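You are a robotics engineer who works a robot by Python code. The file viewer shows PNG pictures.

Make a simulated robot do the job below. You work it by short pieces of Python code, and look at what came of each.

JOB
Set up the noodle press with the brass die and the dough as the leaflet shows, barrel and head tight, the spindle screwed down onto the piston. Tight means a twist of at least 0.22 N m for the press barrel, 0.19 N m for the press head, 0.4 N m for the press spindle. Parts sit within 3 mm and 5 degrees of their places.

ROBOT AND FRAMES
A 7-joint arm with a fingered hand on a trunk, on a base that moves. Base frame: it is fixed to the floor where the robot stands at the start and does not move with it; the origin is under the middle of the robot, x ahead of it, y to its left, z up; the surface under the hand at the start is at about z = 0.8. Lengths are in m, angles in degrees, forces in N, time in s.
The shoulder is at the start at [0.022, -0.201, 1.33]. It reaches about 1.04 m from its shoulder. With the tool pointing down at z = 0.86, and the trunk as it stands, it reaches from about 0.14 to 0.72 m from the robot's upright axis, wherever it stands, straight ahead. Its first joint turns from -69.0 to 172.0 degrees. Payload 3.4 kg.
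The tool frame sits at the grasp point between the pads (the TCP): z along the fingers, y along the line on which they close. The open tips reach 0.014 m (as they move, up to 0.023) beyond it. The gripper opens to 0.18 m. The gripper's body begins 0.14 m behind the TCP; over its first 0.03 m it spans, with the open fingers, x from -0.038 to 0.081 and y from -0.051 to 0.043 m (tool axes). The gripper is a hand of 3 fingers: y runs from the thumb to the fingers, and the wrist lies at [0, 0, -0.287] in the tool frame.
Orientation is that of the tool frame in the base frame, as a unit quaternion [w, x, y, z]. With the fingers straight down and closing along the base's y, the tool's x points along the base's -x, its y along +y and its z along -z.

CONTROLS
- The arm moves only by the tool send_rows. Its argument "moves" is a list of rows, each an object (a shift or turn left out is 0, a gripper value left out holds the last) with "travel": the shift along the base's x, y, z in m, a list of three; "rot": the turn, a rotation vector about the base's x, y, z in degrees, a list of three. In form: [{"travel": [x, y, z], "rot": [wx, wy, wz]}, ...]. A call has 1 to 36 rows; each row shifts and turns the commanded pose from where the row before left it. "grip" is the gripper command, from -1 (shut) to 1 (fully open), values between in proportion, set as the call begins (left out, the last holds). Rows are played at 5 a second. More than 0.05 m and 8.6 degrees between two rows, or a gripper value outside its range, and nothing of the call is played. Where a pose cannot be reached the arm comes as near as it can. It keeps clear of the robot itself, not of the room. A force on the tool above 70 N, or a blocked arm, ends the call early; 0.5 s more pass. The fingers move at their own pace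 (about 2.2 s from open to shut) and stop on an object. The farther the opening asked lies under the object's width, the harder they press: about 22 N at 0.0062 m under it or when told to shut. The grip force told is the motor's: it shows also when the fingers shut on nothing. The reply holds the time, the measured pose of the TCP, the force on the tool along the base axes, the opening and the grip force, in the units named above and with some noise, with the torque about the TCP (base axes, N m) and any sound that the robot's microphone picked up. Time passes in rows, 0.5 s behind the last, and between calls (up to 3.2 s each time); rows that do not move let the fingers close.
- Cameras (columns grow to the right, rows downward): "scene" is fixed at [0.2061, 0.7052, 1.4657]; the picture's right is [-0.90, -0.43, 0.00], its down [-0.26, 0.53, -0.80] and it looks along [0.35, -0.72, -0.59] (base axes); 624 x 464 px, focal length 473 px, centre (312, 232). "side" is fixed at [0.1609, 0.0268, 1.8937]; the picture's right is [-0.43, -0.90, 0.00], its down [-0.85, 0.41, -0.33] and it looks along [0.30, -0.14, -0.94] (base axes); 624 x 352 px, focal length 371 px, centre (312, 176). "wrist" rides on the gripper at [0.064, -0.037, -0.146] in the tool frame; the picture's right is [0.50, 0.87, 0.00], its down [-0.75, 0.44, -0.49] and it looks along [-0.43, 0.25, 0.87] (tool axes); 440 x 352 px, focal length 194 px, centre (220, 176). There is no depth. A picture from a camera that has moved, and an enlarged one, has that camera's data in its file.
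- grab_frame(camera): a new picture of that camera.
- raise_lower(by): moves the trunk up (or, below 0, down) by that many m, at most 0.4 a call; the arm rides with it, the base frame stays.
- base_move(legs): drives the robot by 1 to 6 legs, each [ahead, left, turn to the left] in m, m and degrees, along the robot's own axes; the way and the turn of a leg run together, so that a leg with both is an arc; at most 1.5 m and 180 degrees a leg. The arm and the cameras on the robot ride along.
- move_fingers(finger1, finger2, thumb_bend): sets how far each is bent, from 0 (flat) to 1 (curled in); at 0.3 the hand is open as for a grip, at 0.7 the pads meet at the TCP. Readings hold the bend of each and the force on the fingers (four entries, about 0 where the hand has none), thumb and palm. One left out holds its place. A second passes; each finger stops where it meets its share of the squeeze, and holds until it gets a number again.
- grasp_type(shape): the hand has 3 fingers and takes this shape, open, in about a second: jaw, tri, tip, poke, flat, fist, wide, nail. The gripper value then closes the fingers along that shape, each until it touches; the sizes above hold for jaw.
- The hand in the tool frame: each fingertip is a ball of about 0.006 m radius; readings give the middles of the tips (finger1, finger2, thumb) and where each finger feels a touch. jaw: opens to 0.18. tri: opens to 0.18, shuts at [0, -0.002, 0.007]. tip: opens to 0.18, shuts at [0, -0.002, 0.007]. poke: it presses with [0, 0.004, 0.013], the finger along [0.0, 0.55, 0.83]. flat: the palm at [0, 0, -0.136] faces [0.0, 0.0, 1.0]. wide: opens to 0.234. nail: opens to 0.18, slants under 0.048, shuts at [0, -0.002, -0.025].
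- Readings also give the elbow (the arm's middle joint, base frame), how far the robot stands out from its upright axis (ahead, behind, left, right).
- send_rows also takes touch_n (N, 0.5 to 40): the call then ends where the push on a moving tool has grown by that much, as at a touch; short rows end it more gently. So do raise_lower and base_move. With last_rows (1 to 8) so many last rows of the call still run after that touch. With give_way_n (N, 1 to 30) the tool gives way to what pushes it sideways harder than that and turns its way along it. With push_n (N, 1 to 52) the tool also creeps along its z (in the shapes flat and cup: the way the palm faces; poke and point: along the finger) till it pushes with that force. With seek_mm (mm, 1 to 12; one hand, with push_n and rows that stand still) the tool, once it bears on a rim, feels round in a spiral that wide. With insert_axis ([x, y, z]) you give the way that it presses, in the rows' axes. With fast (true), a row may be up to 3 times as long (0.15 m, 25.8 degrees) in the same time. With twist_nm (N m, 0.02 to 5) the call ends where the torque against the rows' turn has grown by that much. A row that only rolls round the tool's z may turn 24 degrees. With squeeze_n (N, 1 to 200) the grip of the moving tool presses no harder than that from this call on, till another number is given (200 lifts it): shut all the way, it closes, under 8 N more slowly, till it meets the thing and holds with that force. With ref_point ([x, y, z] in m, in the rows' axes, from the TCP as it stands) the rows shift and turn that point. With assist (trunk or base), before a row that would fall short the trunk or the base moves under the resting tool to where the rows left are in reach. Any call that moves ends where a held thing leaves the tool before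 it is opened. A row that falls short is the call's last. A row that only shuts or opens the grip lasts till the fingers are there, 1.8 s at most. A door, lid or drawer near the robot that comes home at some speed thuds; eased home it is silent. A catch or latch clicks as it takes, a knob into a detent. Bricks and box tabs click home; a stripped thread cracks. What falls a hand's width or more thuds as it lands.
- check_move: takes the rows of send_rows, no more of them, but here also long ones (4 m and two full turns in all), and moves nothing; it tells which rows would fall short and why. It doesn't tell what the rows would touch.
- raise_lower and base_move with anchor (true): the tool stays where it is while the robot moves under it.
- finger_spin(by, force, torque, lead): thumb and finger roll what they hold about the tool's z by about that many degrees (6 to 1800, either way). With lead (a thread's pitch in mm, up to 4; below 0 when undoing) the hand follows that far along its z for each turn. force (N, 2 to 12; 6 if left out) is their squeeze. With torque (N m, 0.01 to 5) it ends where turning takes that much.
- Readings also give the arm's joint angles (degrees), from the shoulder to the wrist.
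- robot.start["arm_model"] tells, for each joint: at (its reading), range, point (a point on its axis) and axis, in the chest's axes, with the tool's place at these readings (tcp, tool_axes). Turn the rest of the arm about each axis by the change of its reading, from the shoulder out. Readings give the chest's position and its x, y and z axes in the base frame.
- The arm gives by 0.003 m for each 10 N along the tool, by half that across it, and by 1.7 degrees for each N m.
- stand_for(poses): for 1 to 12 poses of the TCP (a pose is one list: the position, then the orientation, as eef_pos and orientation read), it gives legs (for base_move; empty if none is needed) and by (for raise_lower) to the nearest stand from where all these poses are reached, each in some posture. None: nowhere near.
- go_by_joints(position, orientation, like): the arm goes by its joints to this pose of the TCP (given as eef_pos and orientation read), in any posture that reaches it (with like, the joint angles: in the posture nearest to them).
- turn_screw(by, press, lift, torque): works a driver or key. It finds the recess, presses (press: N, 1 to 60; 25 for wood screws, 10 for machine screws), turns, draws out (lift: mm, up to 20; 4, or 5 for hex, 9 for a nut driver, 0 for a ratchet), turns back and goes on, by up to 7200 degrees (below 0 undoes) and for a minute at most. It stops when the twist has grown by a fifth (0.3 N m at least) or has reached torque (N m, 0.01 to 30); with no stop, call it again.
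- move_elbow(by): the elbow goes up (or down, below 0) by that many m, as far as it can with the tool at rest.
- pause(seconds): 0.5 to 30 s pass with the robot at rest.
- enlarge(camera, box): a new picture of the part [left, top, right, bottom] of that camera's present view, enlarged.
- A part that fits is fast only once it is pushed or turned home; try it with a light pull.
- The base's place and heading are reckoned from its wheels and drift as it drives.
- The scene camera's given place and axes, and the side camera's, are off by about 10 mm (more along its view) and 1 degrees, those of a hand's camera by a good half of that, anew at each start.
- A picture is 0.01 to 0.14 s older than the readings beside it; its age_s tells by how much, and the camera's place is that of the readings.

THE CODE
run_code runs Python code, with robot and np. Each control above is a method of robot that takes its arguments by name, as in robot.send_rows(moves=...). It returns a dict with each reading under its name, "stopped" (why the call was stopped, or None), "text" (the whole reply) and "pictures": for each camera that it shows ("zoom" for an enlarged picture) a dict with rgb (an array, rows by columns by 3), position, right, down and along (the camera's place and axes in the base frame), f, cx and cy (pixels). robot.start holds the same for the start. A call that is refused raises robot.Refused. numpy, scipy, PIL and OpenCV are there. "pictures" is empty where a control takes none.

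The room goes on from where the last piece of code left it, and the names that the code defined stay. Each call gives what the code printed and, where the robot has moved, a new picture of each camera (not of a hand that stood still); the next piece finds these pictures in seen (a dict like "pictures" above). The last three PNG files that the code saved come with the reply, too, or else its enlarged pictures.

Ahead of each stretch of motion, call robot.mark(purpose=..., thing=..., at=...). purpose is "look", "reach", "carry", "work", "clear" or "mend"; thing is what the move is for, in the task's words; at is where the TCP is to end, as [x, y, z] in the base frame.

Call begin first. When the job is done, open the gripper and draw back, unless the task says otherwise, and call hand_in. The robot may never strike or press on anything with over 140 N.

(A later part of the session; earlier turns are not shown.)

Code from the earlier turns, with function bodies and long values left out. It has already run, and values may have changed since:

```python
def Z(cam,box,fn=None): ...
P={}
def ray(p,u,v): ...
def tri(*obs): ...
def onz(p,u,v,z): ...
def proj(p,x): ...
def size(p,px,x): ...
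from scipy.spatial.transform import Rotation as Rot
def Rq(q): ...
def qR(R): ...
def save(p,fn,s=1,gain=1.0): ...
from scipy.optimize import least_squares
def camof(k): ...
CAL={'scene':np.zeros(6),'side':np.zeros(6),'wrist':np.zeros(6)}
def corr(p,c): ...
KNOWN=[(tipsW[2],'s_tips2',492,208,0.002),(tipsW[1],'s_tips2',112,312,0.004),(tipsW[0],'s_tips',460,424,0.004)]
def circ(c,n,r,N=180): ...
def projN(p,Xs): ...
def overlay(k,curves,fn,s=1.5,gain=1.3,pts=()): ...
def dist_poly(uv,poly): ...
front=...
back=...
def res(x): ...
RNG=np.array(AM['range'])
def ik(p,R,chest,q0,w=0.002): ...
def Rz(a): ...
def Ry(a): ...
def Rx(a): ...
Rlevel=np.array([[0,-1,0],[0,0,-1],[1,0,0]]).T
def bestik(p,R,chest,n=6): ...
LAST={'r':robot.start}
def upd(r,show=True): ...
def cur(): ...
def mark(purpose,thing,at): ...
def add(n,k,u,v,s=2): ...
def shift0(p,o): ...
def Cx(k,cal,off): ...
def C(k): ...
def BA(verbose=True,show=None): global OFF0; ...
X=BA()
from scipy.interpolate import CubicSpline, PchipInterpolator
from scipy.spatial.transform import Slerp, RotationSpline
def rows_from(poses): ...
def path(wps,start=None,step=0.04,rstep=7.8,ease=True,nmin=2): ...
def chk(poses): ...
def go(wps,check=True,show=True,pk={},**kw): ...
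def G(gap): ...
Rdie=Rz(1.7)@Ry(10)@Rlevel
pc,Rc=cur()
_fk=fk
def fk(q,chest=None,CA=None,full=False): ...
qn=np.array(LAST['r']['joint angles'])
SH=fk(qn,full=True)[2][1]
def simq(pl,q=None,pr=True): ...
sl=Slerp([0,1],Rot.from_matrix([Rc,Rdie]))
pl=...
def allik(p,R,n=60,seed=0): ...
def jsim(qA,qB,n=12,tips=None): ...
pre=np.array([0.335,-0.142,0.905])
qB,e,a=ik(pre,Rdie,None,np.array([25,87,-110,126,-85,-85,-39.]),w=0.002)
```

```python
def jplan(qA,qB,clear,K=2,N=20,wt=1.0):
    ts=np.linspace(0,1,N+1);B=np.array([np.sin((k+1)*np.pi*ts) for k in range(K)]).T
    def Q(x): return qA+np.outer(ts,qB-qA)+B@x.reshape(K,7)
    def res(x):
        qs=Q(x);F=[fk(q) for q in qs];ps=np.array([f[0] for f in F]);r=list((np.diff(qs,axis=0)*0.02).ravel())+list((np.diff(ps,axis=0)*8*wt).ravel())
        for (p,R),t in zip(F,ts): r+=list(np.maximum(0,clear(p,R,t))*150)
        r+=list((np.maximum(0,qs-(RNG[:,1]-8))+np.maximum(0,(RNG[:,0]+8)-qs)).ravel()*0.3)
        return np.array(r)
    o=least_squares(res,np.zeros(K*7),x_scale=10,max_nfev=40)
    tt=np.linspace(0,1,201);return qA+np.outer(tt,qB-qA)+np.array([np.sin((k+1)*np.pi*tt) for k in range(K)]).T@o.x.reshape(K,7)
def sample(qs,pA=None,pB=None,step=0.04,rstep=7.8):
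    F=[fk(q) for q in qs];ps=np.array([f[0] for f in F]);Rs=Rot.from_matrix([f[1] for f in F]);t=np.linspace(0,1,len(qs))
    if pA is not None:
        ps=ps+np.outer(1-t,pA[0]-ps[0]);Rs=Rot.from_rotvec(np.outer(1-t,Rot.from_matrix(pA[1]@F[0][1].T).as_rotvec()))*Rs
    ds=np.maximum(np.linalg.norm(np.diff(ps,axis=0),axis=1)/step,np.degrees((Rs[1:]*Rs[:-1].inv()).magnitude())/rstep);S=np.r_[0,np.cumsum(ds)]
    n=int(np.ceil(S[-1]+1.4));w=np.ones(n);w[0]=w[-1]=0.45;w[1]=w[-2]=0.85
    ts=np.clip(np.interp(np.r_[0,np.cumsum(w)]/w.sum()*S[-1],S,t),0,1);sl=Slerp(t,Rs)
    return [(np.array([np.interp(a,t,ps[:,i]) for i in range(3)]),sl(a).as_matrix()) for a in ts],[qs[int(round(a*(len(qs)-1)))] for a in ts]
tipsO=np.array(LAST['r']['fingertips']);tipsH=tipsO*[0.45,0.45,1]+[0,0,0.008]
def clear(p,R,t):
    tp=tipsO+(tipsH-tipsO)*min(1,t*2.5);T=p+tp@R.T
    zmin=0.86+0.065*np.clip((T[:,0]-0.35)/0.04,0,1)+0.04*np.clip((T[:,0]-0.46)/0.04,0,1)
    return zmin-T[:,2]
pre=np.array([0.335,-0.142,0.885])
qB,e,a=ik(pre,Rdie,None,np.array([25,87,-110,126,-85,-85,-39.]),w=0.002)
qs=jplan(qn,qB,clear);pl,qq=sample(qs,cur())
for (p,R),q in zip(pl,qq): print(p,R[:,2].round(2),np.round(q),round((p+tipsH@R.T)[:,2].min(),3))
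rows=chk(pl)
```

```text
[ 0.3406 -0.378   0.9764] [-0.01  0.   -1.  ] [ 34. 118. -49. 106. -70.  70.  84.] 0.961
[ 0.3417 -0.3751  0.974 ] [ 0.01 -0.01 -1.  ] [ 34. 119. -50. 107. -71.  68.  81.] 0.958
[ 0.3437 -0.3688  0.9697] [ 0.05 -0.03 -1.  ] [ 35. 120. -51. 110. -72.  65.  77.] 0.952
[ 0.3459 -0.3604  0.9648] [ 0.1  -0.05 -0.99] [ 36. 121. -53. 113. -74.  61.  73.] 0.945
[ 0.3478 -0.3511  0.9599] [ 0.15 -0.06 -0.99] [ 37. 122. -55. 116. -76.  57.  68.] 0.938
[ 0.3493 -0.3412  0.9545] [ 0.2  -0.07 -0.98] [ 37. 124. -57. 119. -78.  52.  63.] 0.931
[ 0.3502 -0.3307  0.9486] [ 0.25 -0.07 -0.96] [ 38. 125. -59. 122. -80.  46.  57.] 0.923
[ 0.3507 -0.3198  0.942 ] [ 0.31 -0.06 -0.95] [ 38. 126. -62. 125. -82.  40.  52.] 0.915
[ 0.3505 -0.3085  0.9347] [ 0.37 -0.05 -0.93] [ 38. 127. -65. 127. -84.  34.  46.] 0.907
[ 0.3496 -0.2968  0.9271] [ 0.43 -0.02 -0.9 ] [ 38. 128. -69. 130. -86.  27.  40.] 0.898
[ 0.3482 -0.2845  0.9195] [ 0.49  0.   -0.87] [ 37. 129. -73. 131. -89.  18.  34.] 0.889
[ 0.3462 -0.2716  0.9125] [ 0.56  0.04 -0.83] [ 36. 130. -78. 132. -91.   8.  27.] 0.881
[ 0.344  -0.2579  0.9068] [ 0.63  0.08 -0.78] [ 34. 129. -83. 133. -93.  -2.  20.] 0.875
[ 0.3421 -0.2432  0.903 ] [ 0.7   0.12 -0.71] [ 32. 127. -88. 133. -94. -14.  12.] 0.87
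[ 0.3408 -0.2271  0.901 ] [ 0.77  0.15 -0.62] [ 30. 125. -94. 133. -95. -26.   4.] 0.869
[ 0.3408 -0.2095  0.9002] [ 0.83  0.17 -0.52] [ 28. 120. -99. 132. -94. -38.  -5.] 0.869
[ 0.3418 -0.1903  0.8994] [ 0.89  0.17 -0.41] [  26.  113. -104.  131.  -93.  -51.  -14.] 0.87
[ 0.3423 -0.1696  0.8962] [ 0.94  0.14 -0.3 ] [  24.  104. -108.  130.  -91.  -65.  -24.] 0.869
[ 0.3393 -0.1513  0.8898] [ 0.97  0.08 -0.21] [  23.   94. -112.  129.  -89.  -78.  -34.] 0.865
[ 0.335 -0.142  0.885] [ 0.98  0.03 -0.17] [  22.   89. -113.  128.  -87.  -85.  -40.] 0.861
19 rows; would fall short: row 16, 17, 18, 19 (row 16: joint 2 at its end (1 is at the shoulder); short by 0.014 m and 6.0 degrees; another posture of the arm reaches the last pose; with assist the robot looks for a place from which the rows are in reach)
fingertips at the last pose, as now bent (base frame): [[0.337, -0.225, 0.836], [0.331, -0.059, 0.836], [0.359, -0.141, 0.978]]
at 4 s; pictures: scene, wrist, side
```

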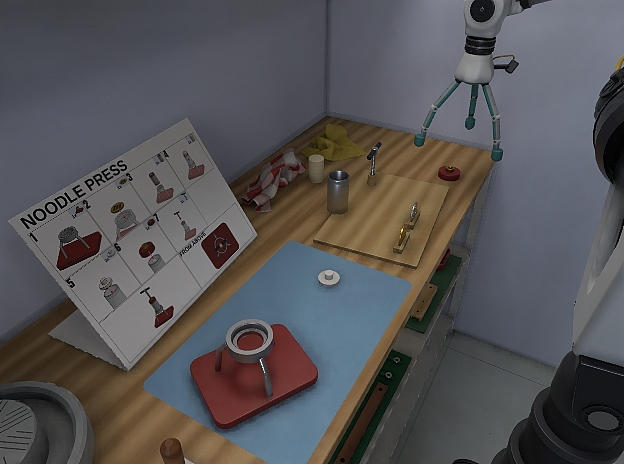

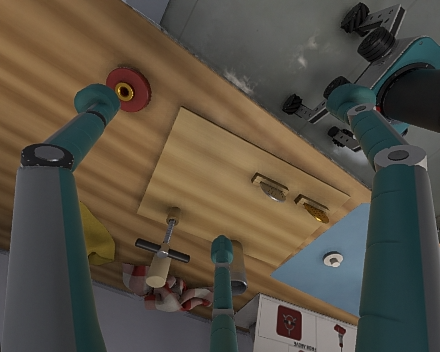

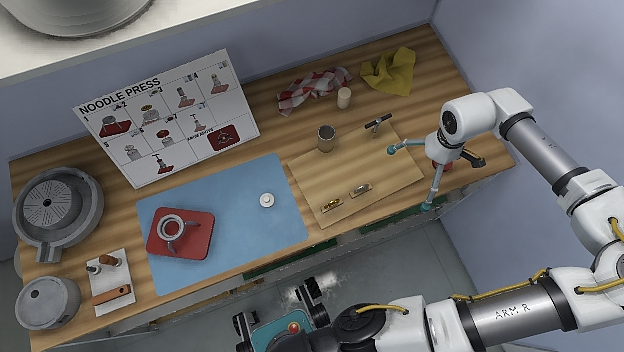

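```python
def jvia(qs_list,n=201):
    qs=np.array(qs_list,float);L=np.r_[0,np.cumsum(np.linalg.norm(np.diff(qs,axis=0),axis=1))];L/=L[-1]
    return CubicSpline(L,qs,bc_type='natural')(np.linspace(0,1,n))
cands={}
for name,via in {'A':[55,112,-70,115,-95,0,22],'B':[60,105,-72,120,-95,-5,20],'C':[55,112,-75,125,-95,-10,15],'D':[70,100,-85,120,-95,-10,15],'E':[45,115,-60,120,-92,-10,15]}.items():
    qs=jvia([qn,via,qB]);pl,qq=sample(qs,cur());cands[name]=pl
    print(name,fk(np.array(via,float))[0],'minz',[round((p+tipsH@R.T)[:,2].min(),3) for p,R in pl[::2]],'x',[round(p[0],2) for p,R in pl[::2]]);chk(pl)
```

```text
A [ 0.5817 -0.306   1.0843] minz [np.float64(0.961), np.float64(0.957), np.float64(0.96), np.float64(0.971), np.float64(0.989), np.float64(1.012), np.float64(1.034), np.float64(1.049), np.float64(1.045), np.float64(1.012), np.float64(0.968), np.float64(0.921), np.float64(0.881), np.float64(0.861)] x [np.float64(0.34), np.float64(0.37), np.float64(0.42), np.float64(0.46), np.float64(0.5), np.float64(0.53), np.float64(0.56), np.float64(0.58), np.float64(0.58), np.float64(0.55), np.float64(0.51), np.float64(0.45), np.float64(0.38), np.float64(0.34)]
26 rows; would fall short: row 19, 20, 21, 22, 23, 26 (row 19: joint 2, 3 at its end (1 is at the shoulder); short by 0.02 m and 1.0 degrees; another posture of the arm reaches the last pose; with assist the robot looks for a place from which the rows are in reach)
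fingertips at the last pose, as now bent (base frame): [[0.337, -0.225, 0.836], [0.331, -0.059, 0.837], [0.359, -0.141, 0.978]]
B [ 0.6021 -0.1879  1.1166] minz [np.float64(0.961), np.float64(0.955), np.float64(0.955), np.float64(0.965), np.float64(0.984), np.float64(1.009), np.float64(1.038), np.float64(1.066), np.float64(1.083), np.float64(1.062), np.float64(1.008), np.float64(0.952), np.float64(0.903), np.float64(0.868)] x [np.float64(0.34), np.float64(0.37), np.float64(0.42), np.float64(0.47), np.float64(0.51), np.float64(0.55), np.float64(0.58), np.float64(0.6), np.float64(0.6), np.float64(0.57), np.float64(0.53), np.float64(0.47), np.float64(0.41), np.float64(0.35)]
27 rows; would fall short: row 18, 19, 20 (row 18: joint 3 at its end (1 is at the shoulder); short by 0.039 m and 6.0 degrees; another posture of the arm reaches the last pose; with assist the robot looks for a place from which the rows are in reach)
fingertips at the last pose, as now bent (base frame): [[0.337, -0.225, 0.836], [0.331, -0.059, 0.837], [0.359, -0.142, 0.978]]
C [ 0.5522 -0.1944  1.0825] minz [np.float64(0.961), np.float64(0.955), np.float64(0.954), np.float64(0.961), np.float64(0.975), np.float64(0.995), np.float64(1.017), np.float64(1.039), np.float64(1.05), np.float64(1.023), np.float64(0.965), np.float64(0.91), np.float64(0.869)] x [np.float64(0.34), np.float64(0.37), np.float64(0.41), np.float64(0.45), np.float64(0.48), np.float64(0.51), np.float64(0.54), np.float64(0.55), np.float64(0.55), np.float64(0.52), np.float64(0.47), np.float64(0.41), np.float64(0.35)]
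25 rows; would fall short: row 18, 19, 20, 21, 22, 24 (row 18: joint 2, 3 at its end (1 is at the shoulder); short by 0.009 m and 1.0 degrees; another posture of the arm reaches the last pose; with assist the robot looks for a place from which the rows are in reach)
fingertips at the last pose, as now bent (base frame): [[0.337, -0.225, 0.836], [0.331, -0.059, 0.836], [0.359, -0.141, 0.978]]
D [ 0.608  -0.1468  1.1035] minz [np.float64(0.961), np.float64(0.952), np.float64(0.947), np.float64(0.952), np.float64(0.968), np.float64(0.992), np.float64(1.02), np.float64(1.049), np.float64(1.069), np.float64(1.052), np.float64(0.999), np.float64(0.945), np.float64(0.899), np.float64(0.867)] x [np.float64(0.34), np.float64(0.37), np.float64(0.42), np.float64(0.47), np.float64(0.52), np.float64(0.56), np.float64(0.59), np.float64(0.61), np.float64(0.61), np.float64(0.58), np.float64(0.53), np.float64(0.47), np.float64(0.41), np.float64(0.35)]
27 rows; would fall short: row 17, 18, 19 (row 17: joint 3 at its end (1 is at the shoulder); short by 0.02 m and 5.0 degrees; another posture of the arm reaches the last pose; with assist the robot looks for a place from which the rows are in reach)
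fingertips at the last pose, as now bent (base frame): [[0.337, -0.225, 0.836], [0.331, -0.059, 0.836], [0.359, -0.142, 0.978]]
E [ 0.5839 -0.2463  1.1443] minz [np.float64(0.961), np.float64(0.961), np.float64(0.97), np.float64(0.988), np.float64(1.013), np.float64(1.043), np.float64(1.074), np.float64(1.102), np.float64(1.116), np.float64(1.084), np.float64(1.025), np.float64(0.965), np.float64(0.91), np.float64(0.869)] x [np.float64(0.34), np.float64(0.37), np.float64(0.42), np.float64(0.46), np.float64(0.5), np.float64(0.54), np.float64(0.56), np.float64(0.58), np.float64(0.58), np.float64(0.56), np.float64(0.52), np.float64(0.47), np.float64(0.41), np.float64(0.35)]
27 rows; would fall short: row 20, 21, 22, 23, 24, 25, 27 (row 20: joint 2, 3 at its end (1 is at the shoulder); short by 0.029 m and 1.0 degrees; another posture of the arm reaches the last pose; with assist the robot looks for a place from which the rows are in reach)
fingertips at the last pose, as now bent (base frame): [[0.337, -0.225, 0.836], [0.331, -0.059, 0.837], [0.359, -0.142, 0.978]]
at 4 s; pictures: scene, wrist, side
```

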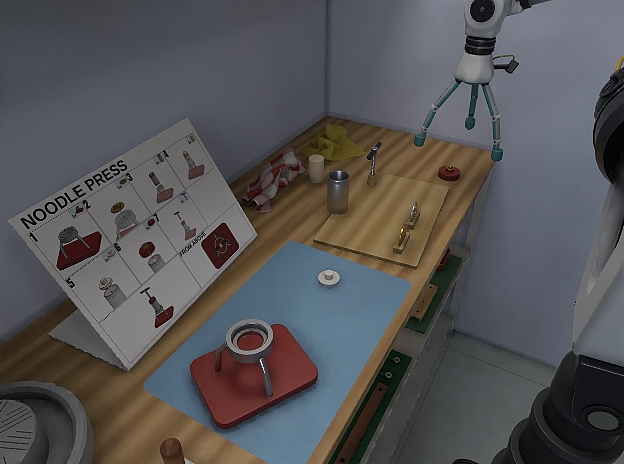

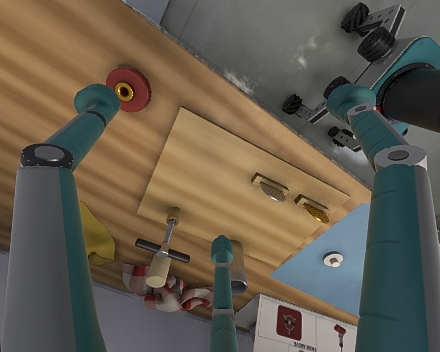

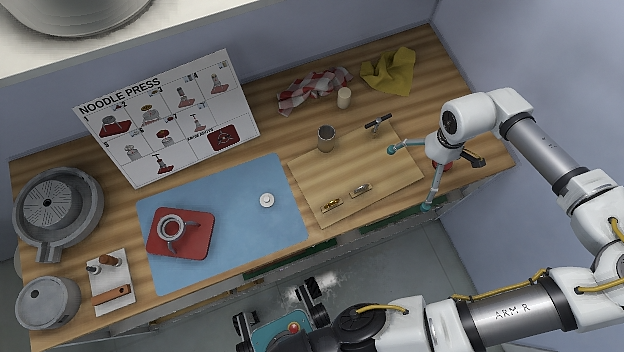

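```python
def sweep(qA,qB,tips,n=20):
    out=[]
    for t in np.linspace(0,1,n+1):
        p,R=fk(qA+(qB-qA)*t);out.append(np.vstack([p,p+tips@R.T]))
    return np.array(out)
best=[]
for x in (0.34,0.40,0.46):
  for y in (-0.16,-0.22,-0.28):
    for z in (0.96,1.0,1.04):
      for pit in (10,25):
        Rm=Rz(1.7)@Ry(pit)@Rlevel
        q,e,a=ik(np.array([x,y,z]),Rm,None,np.array([15,95,-85,126,-85,-75,-30.]),w=0.004)
        if e>1 or a>0.5: continue
        S=sweep(qn,q,tipsO);m=np.minimum(q-RNG[:,0],RNG[:,1]-q).min()
        best.append((round(S[:,1:,2].min(),3),round(S[:,0,2].min(),3),round(S[:,1:,0].max(),3),x,y,z,pit,round(m),np.round(q)))
for b in sorted(best,key=lambda b:-b[0])[:30]: print([float(a) for a in b[:-1]],b[-1])
```

```text
[0.9, 0.948, 0.521, 0.46, -0.28, 1.04, 25.0, 12.0] [ 14. 135. -68. 131. -80. -37.   4.]
[0.893, 0.944, 0.523, 0.46, -0.22, 1.04, 25.0, 4.0] [ 17. 131. -69. 140. -65. -38. -16.]
[0.886, 0.933, 0.473, 0.4, -0.28, 1.04, 25.0, 6.0] [  8. 141. -77. 134. -87. -51.   9.]
[0.874, 0.927, 0.524, 0.46, -0.28, 1.0, 25.0, 15.0] [ 14. 127. -71. 129. -77. -39.  -4.]
[0.867, 0.923, 0.527, 0.46, -0.22, 1.0, 25.0, 6.0] [ 15. 124. -72. 138. -64. -42. -22.]
[0.865, 0.912, 0.431, 0.34, -0.28, 1.04, 25.0, 3.0] [  2. 144. -87. 135. -93. -64.   9.]
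[0.865, 0.924, 0.533, 0.46, -0.28, 1.04, 10.0, 16.0] [ 16. 123. -77. 128. -81. -57.  -6.]
[0.86, 0.912, 0.479, 0.4, -0.28, 1.0, 25.0, 12.0] [  9. 133. -79. 132. -85. -51.   1.]
[0.857, 0.917, 0.536, 0.46, -0.22, 1.04, 10.0, 7.0] [ 17. 119. -78. 137. -74. -58. -20.]
[0.85, 0.904, 0.48, 0.4, -0.22, 1.0, 25.0, 3.0] [ 11. 130. -80. 141. -76. -51. -15.]
[0.85, 0.908, 0.495, 0.4, -0.28, 1.04, 10.0, 13.0] [ 12. 127. -85. 131. -88. -67.  -3.]
[0.847, 0.905, 0.528, 0.46, -0.28, 0.96, 25.0, 18.0] [ 14. 120. -74. 126. -76. -41. -10.]
[0.843, 0.905, 0.538, 0.46, -0.28, 1.0, 10.0, 19.0] [ 15. 117. -79. 125. -82. -58.  -9.]
[0.841, 0.902, 0.532, 0.46, -0.22, 0.96, 25.0, 9.0] [ 14. 116. -74. 135. -64. -45. -27.]
[0.84, 0.89, 0.44, 0.34, -0.28, 1.0, 25.0, 11.0] [  4. 135. -88. 133. -91. -63.   2.]
[0.839, 0.898, 0.495, 0.4, -0.22, 1.04, 10.0, 5.0] [ 13. 124. -86. 139. -83. -68. -16.]
[0.835, 0.898, 0.541, 0.46, -0.22, 1.0, 10.0, 11.0] [ 16. 112. -80. 133. -75. -60. -23.]
[0.834, 0.889, 0.486, 0.4, -0.28, 0.96, 25.0, 15.0] [  9. 125. -81. 129. -83. -51.  -5.]
[0.83, 0.888, 0.461, 0.34, -0.28, 1.04, 10.0, 13.0] [  8. 129. -94. 131. -94. -78.  -2.]
[0.827, 0.889, 0.502, 0.4, -0.28, 1.0, 10.0, 17.0] [ 12. 120. -87. 127. -87. -68.  -7.]
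[0.826, 0.893, 0.546, 0.46, -0.16, 1.0, 10.0, 4.0] [ 16. 105. -80. 140. -69. -64. -39.]
[0.824, 0.882, 0.487, 0.4, -0.22, 0.96, 25.0, 6.0] [ 11. 121. -82. 138. -75. -53. -21.]
[0.82, 0.886, 0.544, 0.46, -0.28, 0.96, 10.0, 23.0] [ 15. 110. -81. 121. -82. -60. -12.]
[0.817, 0.874, 0.46, 0.34, -0.22, 1.04, 10.0, 4.0] [  8. 126. -95. 140. -92. -78. -14.]
[0.817, 0.879, 0.504, 0.4, -0.22, 1.0, 10.0, 9.0] [ 12. 116. -88. 135. -83. -69. -20.]
[0.815, 0.869, 0.449, 0.34, -0.28, 0.96, 25.0, 13.0] [  5. 127. -89. 131. -89. -62.  -4.]
[0.812, 0.879, 0.547, 0.46, -0.22, 0.96, 10.0, 16.0] [ 16. 106. -82. 128. -77. -62. -25.]
[0.809, 0.869, 0.47, 0.34, -0.28, 1.0, 10.0, 16.0] [  8. 121. -95. 128. -93. -79.  -7.]
[0.805, 0.869, 0.51, 0.4, -0.28, 0.96, 10.0, 21.0] [ 11. 113. -88. 123. -87. -70. -10.]
[0.805, 0.875, 0.551, 0.46, -0.16, 0.96, 10.0, 9.0] [ 16.  99. -82. 135. -71. -65. -40.]
at 4 s; pictures: none, as the robot has not moved
```

```python
import time
def okp(pl):
    rows=rows_from(pl)
    if len(rows)>36: return False,'long'
    t=robot.check_move(moves=rows)['text'];return ('fall short' not in t),t.split('\n')[0]
rng=np.random.default_rng(1);t0=time.time();found=[]
Rdie1=Rdie@Rz(-120)   # finger1 on top
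print((Rdie1@np.array([0.083,0.048,0])))
for i in range(70):
    RT=Rdie if i%2==0 else Rdie1
    sl=Slerp([0,1],Rot.from_matrix([Rc,RT]));s=rng.uniform(0.4,0.7)
    Rm=Rz(rng.uniform(-10,60))@sl(s).as_matrix()@Rz(rng.uniform(-30,30))
    pm=np.array([rng.uniform(0.34,0.45),rng.uniform(-0.3,-0.12),rng.uniform(0.91,0.98)])
    pl=path([(pm,Rm),(pre,RT)]);ok,t=okp(pl)
    if ok: found.append((i%2,pm,Rm,pl));print(i%2,len(pl),pm,Rm[:,2],t[:100])
    if time.time()-t0>100: break
print(i,time.time()-t0,len(found))
```

```text
[0.0166 0.0004 0.0944]
0 20 [ 0.4266 -0.2655  0.9662] [ 0.5801  0.2159 -0.7854] every row is in reach
0 22 [ 0.4246 -0.2054  0.9204] [ 0.6764  0.283  -0.68  ] every row is in reach
0 21 [ 0.3796 -0.1845  0.9367] [ 0.535   0.3461 -0.7707] every row is in reach
0 21 [ 0.4396 -0.297   0.9312] [ 0.7984  0.0292 -0.6015] every row is in reach
0 21 [ 0.3716 -0.1591  0.9276] [ 0.7549  0.3358 -0.5634] every row is in reach
1 26 [ 0.4251 -0.2047  0.9528] [-0.2019  0.6364 -0.7444] every row is in reach
0 22 [ 0.3524 -0.2161  0.9164] [ 0.8033  0.2492 -0.541 ] every row is in reach
1 25 [ 0.4231 -0.2882  0.9216] [-0.06    0.8339 -0.5486] every row is in reach
0 21 [ 0.4404 -0.2073  0.9313] [ 0.6086  0.2022 -0.7673] every row is in reach
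0 19 [ 0.4075 -0.255   0.917 ] [ 0.6351 -0.0324 -0.7717] every row is in reach
69 42.61665225028992 10
at 4 s; pictures: scene, wrist, side
```

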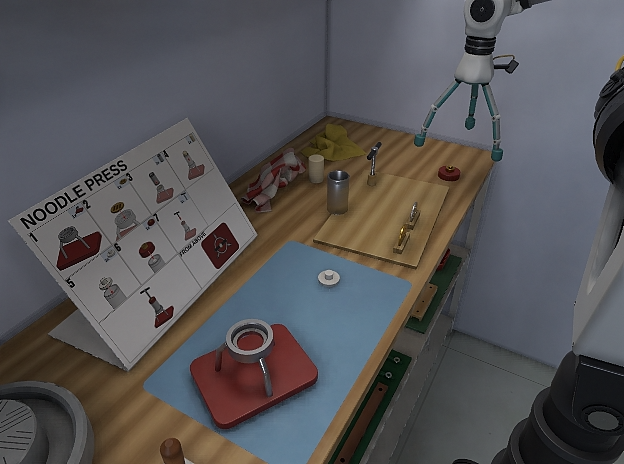

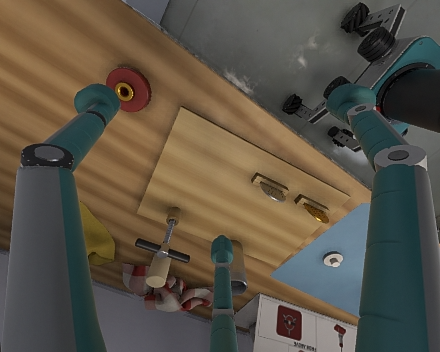

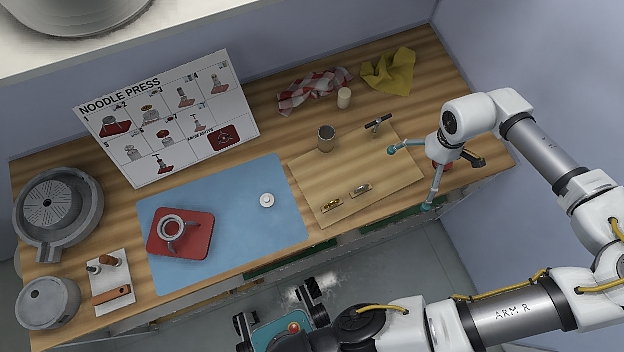

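```python
grasp=np.array([0.381,-0.142,0.851])
def minclear(pl):
    m=9
    for i,(p,R) in enumerate(pl):
        tp=tipsO+(tipsH-tipsO)*min(1,i/8);T=p+tp@R.T
        for t in T:
            if t[0]>0.37: m=min(m,t[2])
    return round(m,3)
for j in (0,2,3,4,6,8):
    _,pm,Rm,pl=found[j];n=0
    for k in range(8):
        pl2=path([(pm+rng.normal(0,0.008,3),Rot.from_rotvec(rng.normal(0,2,3),degrees=True).as_matrix()@Rm),(pre,Rdie)])
        n+=okp(pl2+[(grasp,Rdie)])[0]
    print(j,len(pl),minclear(pl),n)
```

```text
0 20 0.89 8
2 21 0.884 8
3 21 0.871 6
4 21 0.883 7
6 22 0.94 5
8 21 0.871 7
at 4 s; pictures: scene, wrist, side
```

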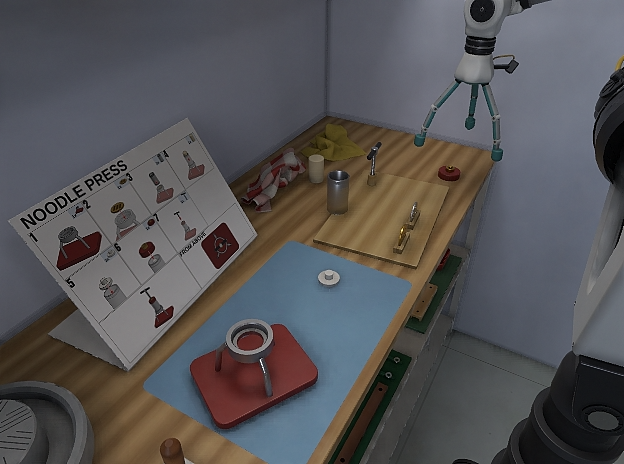

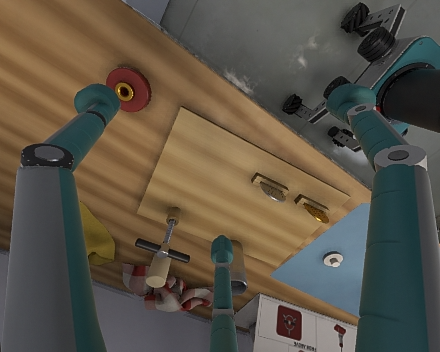

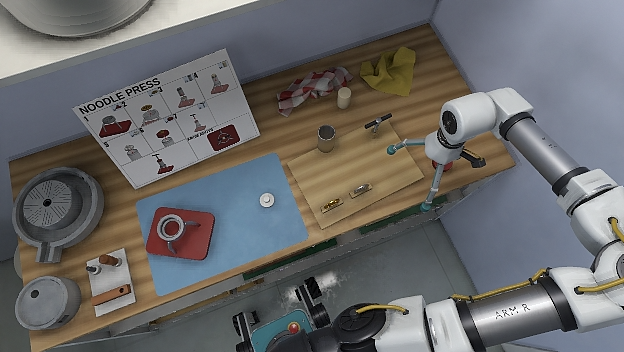

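```python
mark('reach','brass die',grasp)
r=upd(robot.send_rows(moves=rows_from(found[0][3]),grip=G(0.068)))
print(r['elbow'],r['chest axes'])
```

```text
stopped: None
time_s: 9.7 | eef_pos: [0.3367, -0.1426, 0.8862] | orientation: [-0.465, 0.549, -0.534, 0.444] | ft_force: [-0.1, 0.9, 0.0] | wrist_torque: [-0.01, 0.01, 0.01] | finger_gap: 0.0677 | gripper_force: 0.1 | shape: jaw | bend: [0.55, 0.55, 0.55] | finger forces: [0.0, 0.0, 0.0, 0.0, 0.1, 0.1] | fingertips: [[0.0349, 0.0208, 0.0076], [-0.035, 0.0206, 0.0068], [-0.0002, -0.0407, 0.0068]] | joint angles: [26.4, 88.4, -117.6, 128.7, -87.1, -84.4, -40.3] | joints allow a turn about the tool's z of: [210.0, -130.0] | robot x, y, heading: [0.0322, 0.1819, 0.2] | chest position: [0.0478, 0.1757, 1.2286]
[0.0666, -0.404, 1.1866] [[0.999, -0.0002, -0.0457], [0.0004, 1.0, 0.0058], [0.0457, -0.0058, 0.9989]]
at 10 s; pictures: scene, wrist, side
```

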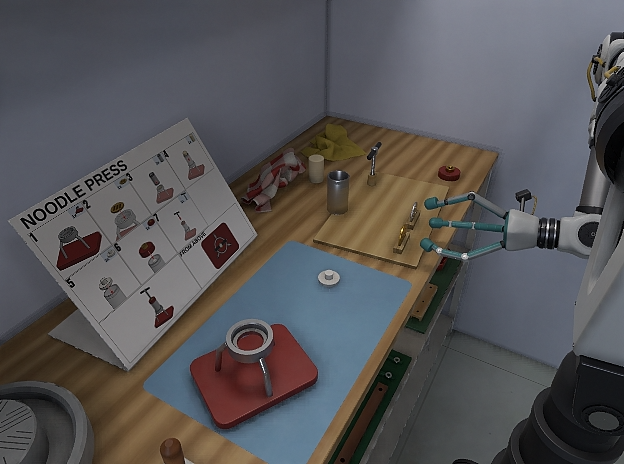

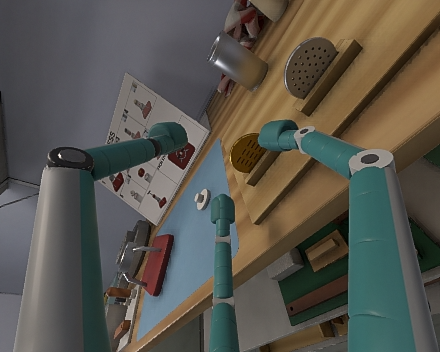

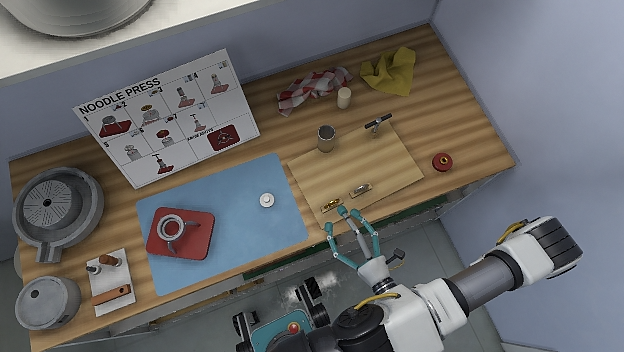

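```python
P['w2_die']=Z('wrist',[215,115,305,197]);save(P['w2_die'],'a.png',2,1.4)
P['s2_hand']=Z('scene',[385,180,515,275]);save(P['s2_hand'],'b.png',1.5,1.4)
P['d2_hand']=Z('side',[305,190,405,270]);save(P['d2_hand'],'c.png',1.5,1.2)
P['w2_stand']=Z('wrist',[100,225,185,300]);P['w2_pist']=Z('wrist',[180,180,225,216]);P['w2_barrel']=Z('wrist',[195,15,285,95])
P['w2_die2']=Z('wrist',[275,25,375,120])
for n in ['hA','hB','hC','hD','hAb','hBb']: print(n,2*proj(C('w2_die'),X[n]))
pc,Rc=cur();print(Rot.from_matrix(Rc@Rdie.T).as_rotvec(degrees=True))
for t in r['fingertips']:
    w=pc+Rc@t;print(w,2*proj(C('w2_die'),w),1.5*proj(C('s2_hand'),w),1.5*proj(C('d2_hand'),w))
```

```text
hA [598.7949 189.1509]
hB [305.9026 589.449 ]
hC [277.5433 521.7533]
hD [547.3891 136.1319]
hAb [672.8019 234.2284]
hBb [375.3744 618.8423]
[ 0.5224 -0.0081  0.325 ]
[ 0.3418 -0.1771  0.8641] [467.6555 214.6831] [343.9449 314.2853] [447.0882 148.3341]
[ 0.3386 -0.1073  0.8651] [101.1995 725.8495] [294.8172 438.9592] [305.7766 222.662 ]
[ 0.3504 -0.1423  0.9251] [-267.9333  211.1053] [316.1445 195.3419] [375.7104 130.008 ]
at 10 s; pictures: a.png, b.png, c.png
```

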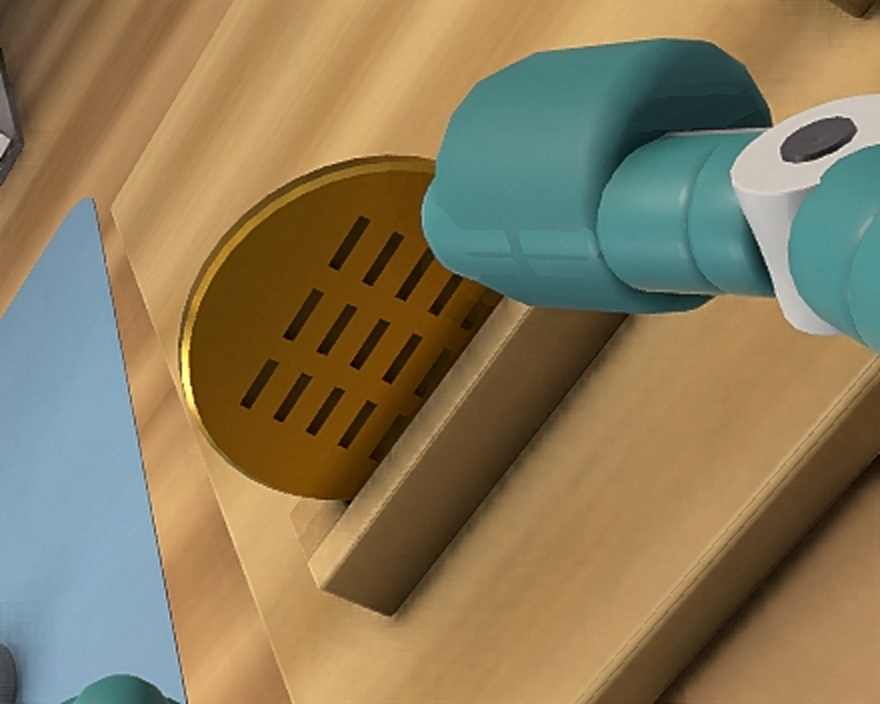

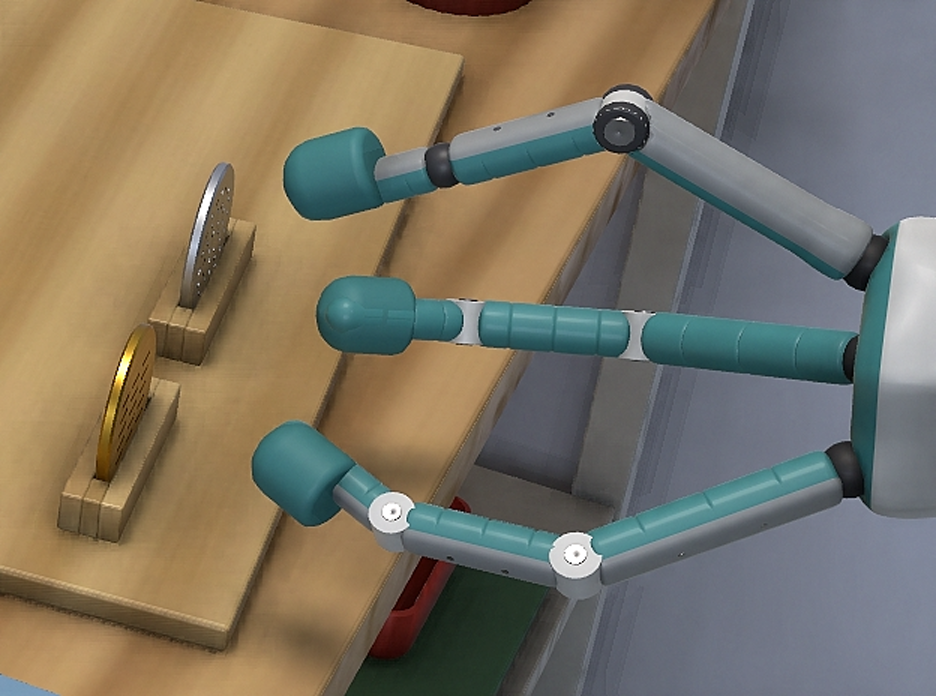

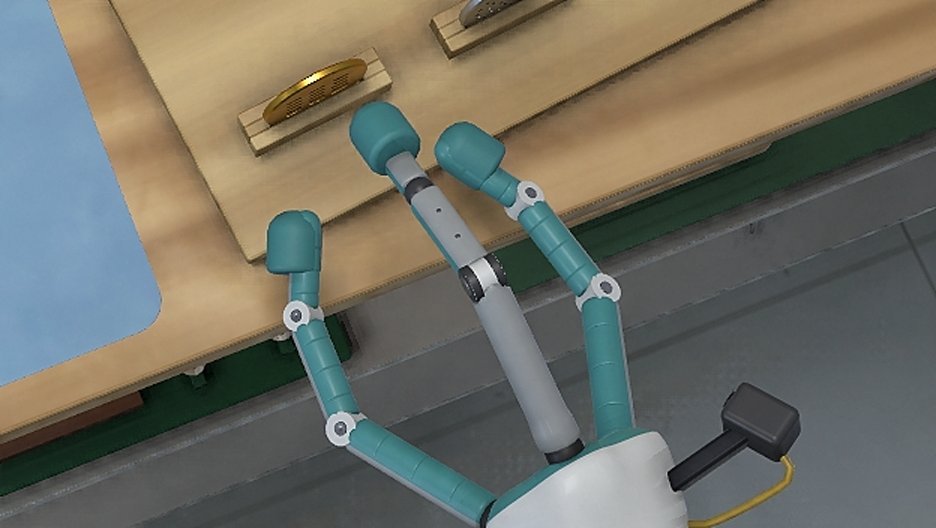

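```python
save(P['w2_stand'],'a.png',2,1.4);save(P['w2_pist'],'b.png',2,1.2);save(P['w2_barrel'],'c.png',2,1.4)
print(2*proj(C('w2_stand'),X['ring']),2*proj(C('w2_pist'),X['pist']),2*proj(C('w2_barrel'),X['barrel']))
```

```text
[264.3655 294.3194] [311.7373 342.7532] [216.5026 294.8112]
at 10 s; pictures: a.png, b.png, c.png
```

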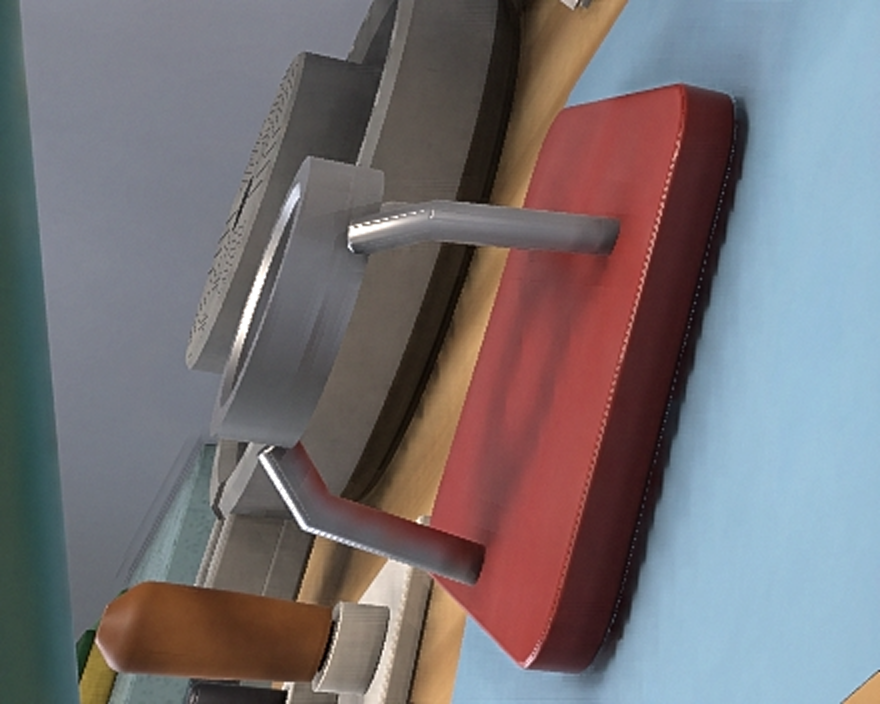

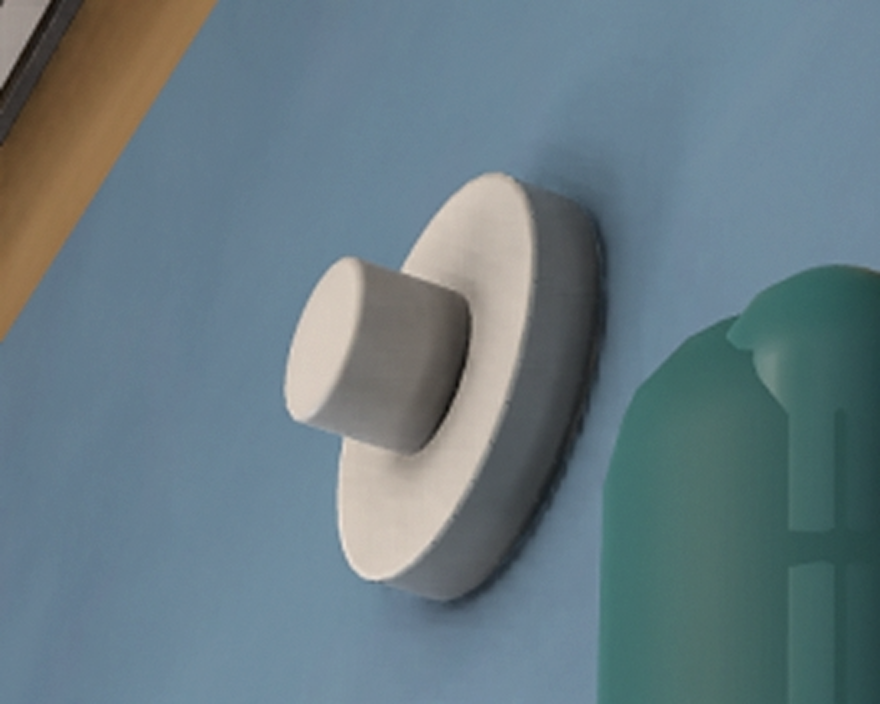

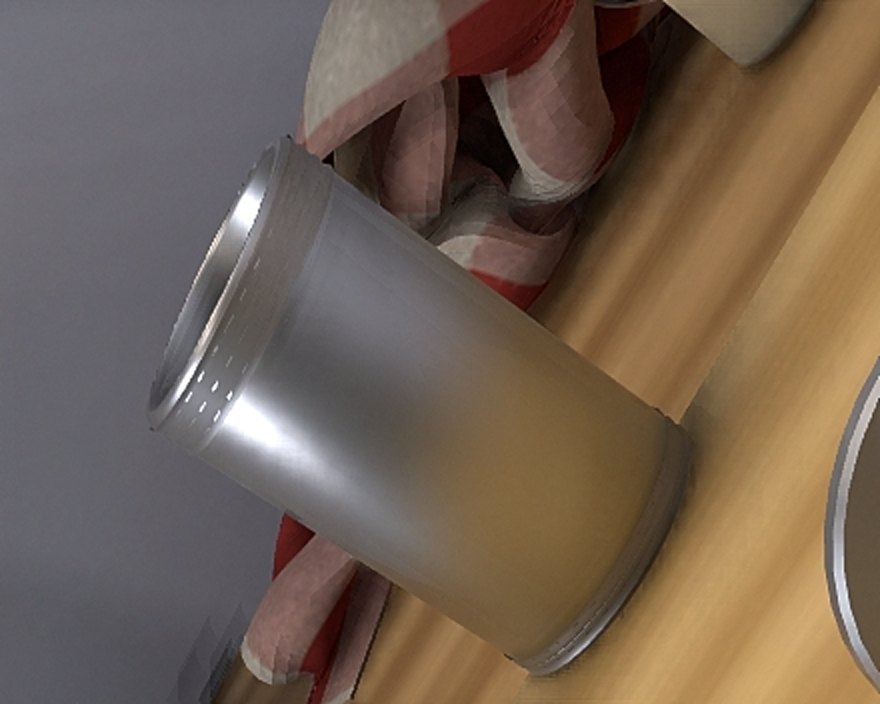

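```python
add('hB','w2_die',323,590);add('hC','w2_die',290,516);add('hBb','w2_die',391,617);add('pist','w2_pist',323,340);add('barrel','w2_barrel',219,281);add('ring','w2_stand',263,297)
tipsW2=[pc+Rc@t for t in r['fingertips']]
KNOWN+= [(tipsW2[0],'s2_hand',343/1.5,314/1.5,0.001)]
X=BA()
def sph(k,c,rad):
    p=C(k);d=c-p['position'];return circ(c,d,rad*1.0007)
for i,fn in enumerate(['a.png','b.png','c.png']):
    u,v=proj(corr(seen['wrist'],CAL['wrist']),tipsW2[i]);k='w2_t%d'%i
    P[k]=Z('wrist',[int(u-22),int(v-18),int(u+23),int(v+18)]);overlay(k,[sph(k,tipsW2[i],0.006)],fn,2,1.6,pts=[tipsW2[i]])
```

```text
cost 18.27539597519337 n 67 off [-0.0001  0.0001 -0.0011]
scene [0.002  0.0033 0.0106] [ 0.2878 -0.2451 -0.1949]
side [ 0.002  -0.0016 -0.0021] [-0.2031 -0.4668 -0.2169]
wrist [-0.0022  0.0002  0.0005] [-0.0788 -0.0962 -0.2756]
wrist sd [0.0011 0.0008 0.0015] [0.1132 0.1205 0.1782]
pist [0.4966 0.0255 0.8207] [0.0011 0.0013 0.001 ]
boss [ 0.3741 -0.5202  0.8269] [0.0011 0.0013 0.0011]
headtop [ 0.3738 -0.5204  0.8158] [0.0012 0.0013 0.0012]
ring [0.5107 0.2955 0.895 ] [0.0015 0.0022 0.0014]
barrel [ 0.583  -0.215   0.9027] [0.0013 0.0011 0.001 ]
dough [ 0.6995 -0.3367  0.8669] [0.0017 0.0014 0.0012]
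spin [ 0.5488 -0.3683  0.915 ] [0.0012 0.0012 0.001 ]
spinA [ 0.5476 -0.326   0.9072] [0.0013 0.0015 0.0014]
hA [ 0.3877 -0.1783  0.8234] [0.0008 0.0008 0.0008]
hB [ 0.3853 -0.1091  0.8225] [0.0008 0.0009 0.0009]
hC [ 0.4032 -0.1087  0.823 ] [0.0009 0.0009 0.001 ]
hD [ 0.4058 -0.1776  0.8234] [0.0008 0.001  0.001 ]
hBb [ 0.3849 -0.1092  0.8101] [0.0008 0.0009 0.0009]
hAb [ 0.3877 -0.1779  0.81  ] [0.0008 0.0009 0.0009]
bcorner [ 0.3561 -0.4448  0.808 ] [0.001  0.0011 0.001 ]
at 10 s; pictures: a.png, b.png, c.png
```

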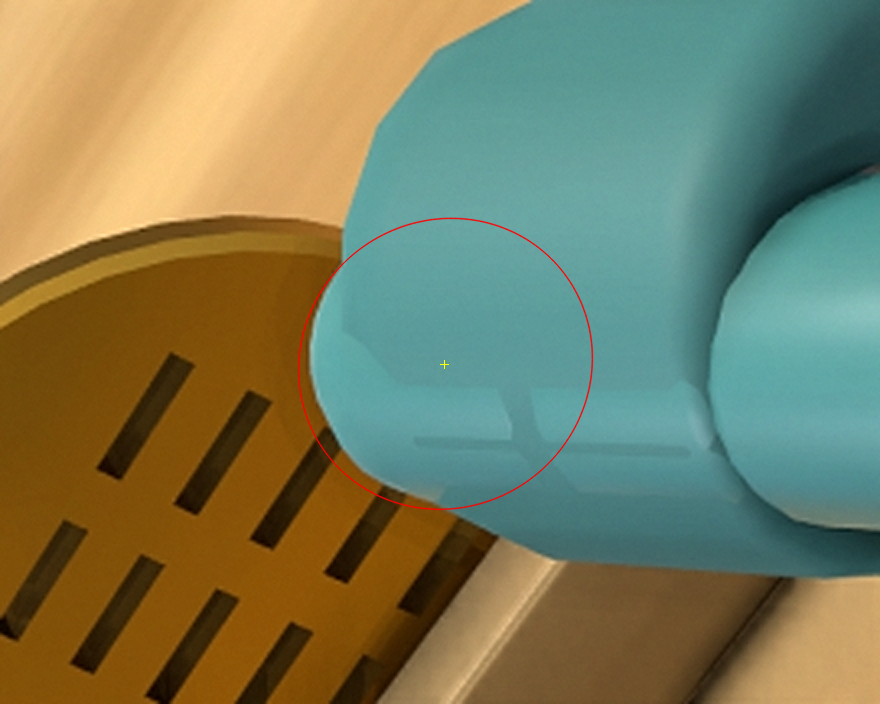

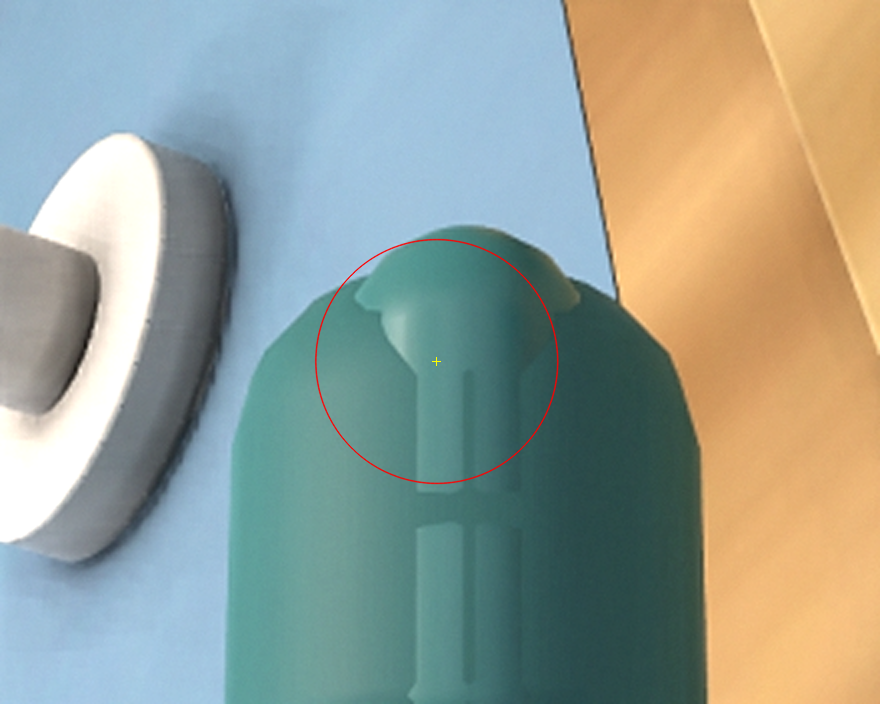

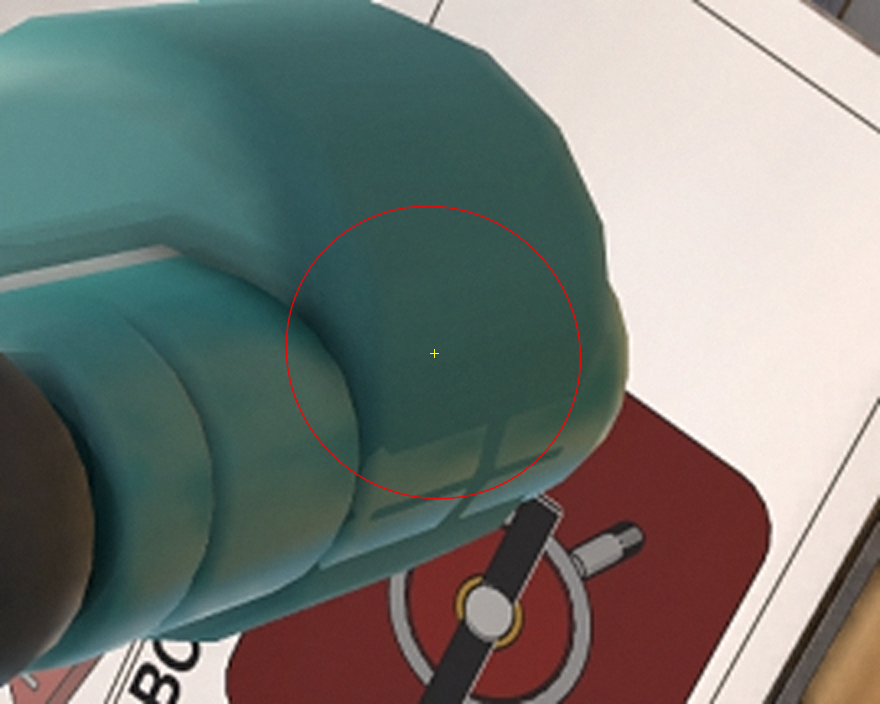

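```python
KNOWN+=[(tipsW2[0],'w2_t0',473/2,353/2,0.0004),(tipsW2[1],'w2_t1',468/2,361/2,0.0004),(tipsW2[2],'w2_t2',464/2,360/2,0.0004)]
X=BA()
def fitdie(front,back,x0):
    def res(x):
        c=x[:3];n=np.array([1,x[3],x[4]]);n/=np.linalg.norm(n);r=[]
        for sg,D in ((-1,front),(1,back)):
            for k in D:
                p=C(k);poly=projN(p,circ(c+sg*n*0.0016,n,x[5]));dd=(c-p['position'])@p['along']
                r+=[dist_poly(uv,poly)/p['f']*dd*1000*(1 if k[0]=='w' else 0.5) for uv in D[k]]
        return r
    o=least_squares(res,x0,x_scale=[.001,.001,.001,.03,.03,.001]);print(o.x,np.round(o.fun,1));return o.x
front['w2_die']=np.array([(345,499),(290,492),(235,464),(198,420),(182,360),(196,295),(240,231),(310,180),(385,161),(432,162)])/2
front['w1_die']=np.array([(313,286),(330,330),(370,382),(430,440),(500,495),(570,533),(605,538),(618,515),(598,460),(549,399)])/2
back['w1_die']=np.array([(302,310),(330,368),(380,425),(450,485),(520,530),(580,547)])/2
xd=fitdie(front,back,[0.3955,-0.143,0.835,0.03,0,0.026])
n=np.array([1,xd[3],xd[4]]);cs=[circ(xd[:3]+sg*n*0.0016,n,xd[5]) for sg in(-1,1)]
overlay('w2_die',cs,'a.png',2);overlay('w1_die',cs,'b.png',2)
print((X['hA']+X['hB']+X['hC']+X['hD'])/4,X['hB']-X['hA'])
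```

```text
cost 20.995758774700423 n 73 off [ 0.0001 -0.0002 -0.0015]
scene [0.0003 0.0015 0.0077] [ 0.1861 -0.2163 -0.1713]
side [ 0.0012 -0.0024 -0.0046] [-0.2242 -0.4702 -0.1494]
wrist [-0.0039  0.0004  0.0001] [-0.0502  0.0639 -0.1422]
wrist sd [0.0004 0.0004 0.0007] [0.1086 0.0883 0.1379]
pist [0.4976 0.0263 0.8211] [0.001  0.001  0.0007]
boss [ 0.3743 -0.5209  0.8263] [0.0008 0.0007 0.0011]
headtop [ 0.374  -0.5211  0.8152] [0.0009 0.0007 0.0011]
ring [0.5122 0.2965 0.8955] [0.0014 0.0019 0.0009]
barrel [ 0.584  -0.2153  0.903 ] [0.0012 0.0008 0.0007]
dough [ 0.7007 -0.3374  0.8663] [0.0014 0.0009 0.0011]
spin [ 0.5498 -0.369   0.9146] [0.001  0.0007 0.0009]
spinA [ 0.5485 -0.3265  0.9071] [0.0011 0.0012 0.0013]
hA [ 0.3882 -0.178   0.8235] [0.0007 0.0007 0.0007]
hB [ 0.3859 -0.1085  0.8228] [0.0007 0.0007 0.0006]
hC [ 0.4038 -0.108   0.8234] [0.0008 0.0007 0.0007]
hD [ 0.4064 -0.1774  0.8234] [0.0007 0.0008 0.0009]
hBb [ 0.3855 -0.1086  0.8103] [0.0007 0.0007 0.0007]
hAb [ 0.3882 -0.1776  0.8101] [0.0007 0.0007 0.0008]
bcorner [ 0.3564 -0.4453  0.8075] [0.0008 0.0006 0.001 ]
[ 0.3961 -0.1427  0.8355  0.0306 -0.0337  0.0262] [ 0.2 -0.  -0.1 -0.2  0.2  0.1  0.   0.2  0.3  0.   0.1 -0.7 -0.9 -0.7
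 -0.6 -0.3 -0.   0.1  0.1  0.3  0.2 -0.  -0.3 -0.5 -0.2  0.2  0.1  0.3
  0.2 -0.6  0.   0.3  0.5  0.3  0.  -0.   0.5 -0.1 -0.3 -0.2 -0.1 -0.
  0.1  0.2  0.4  0.   0.1 -0.1 -0.4 -0.3 -0.2  0.4  0.1 -0.2 -0.1  0.3
 -0.1  0.   0.2  0.4  0.5  0.9]
[ 0.3961 -0.143   0.8233] [-0.0023  0.0696 -0.0007]
at 10 s; pictures: a.png, b.png
```

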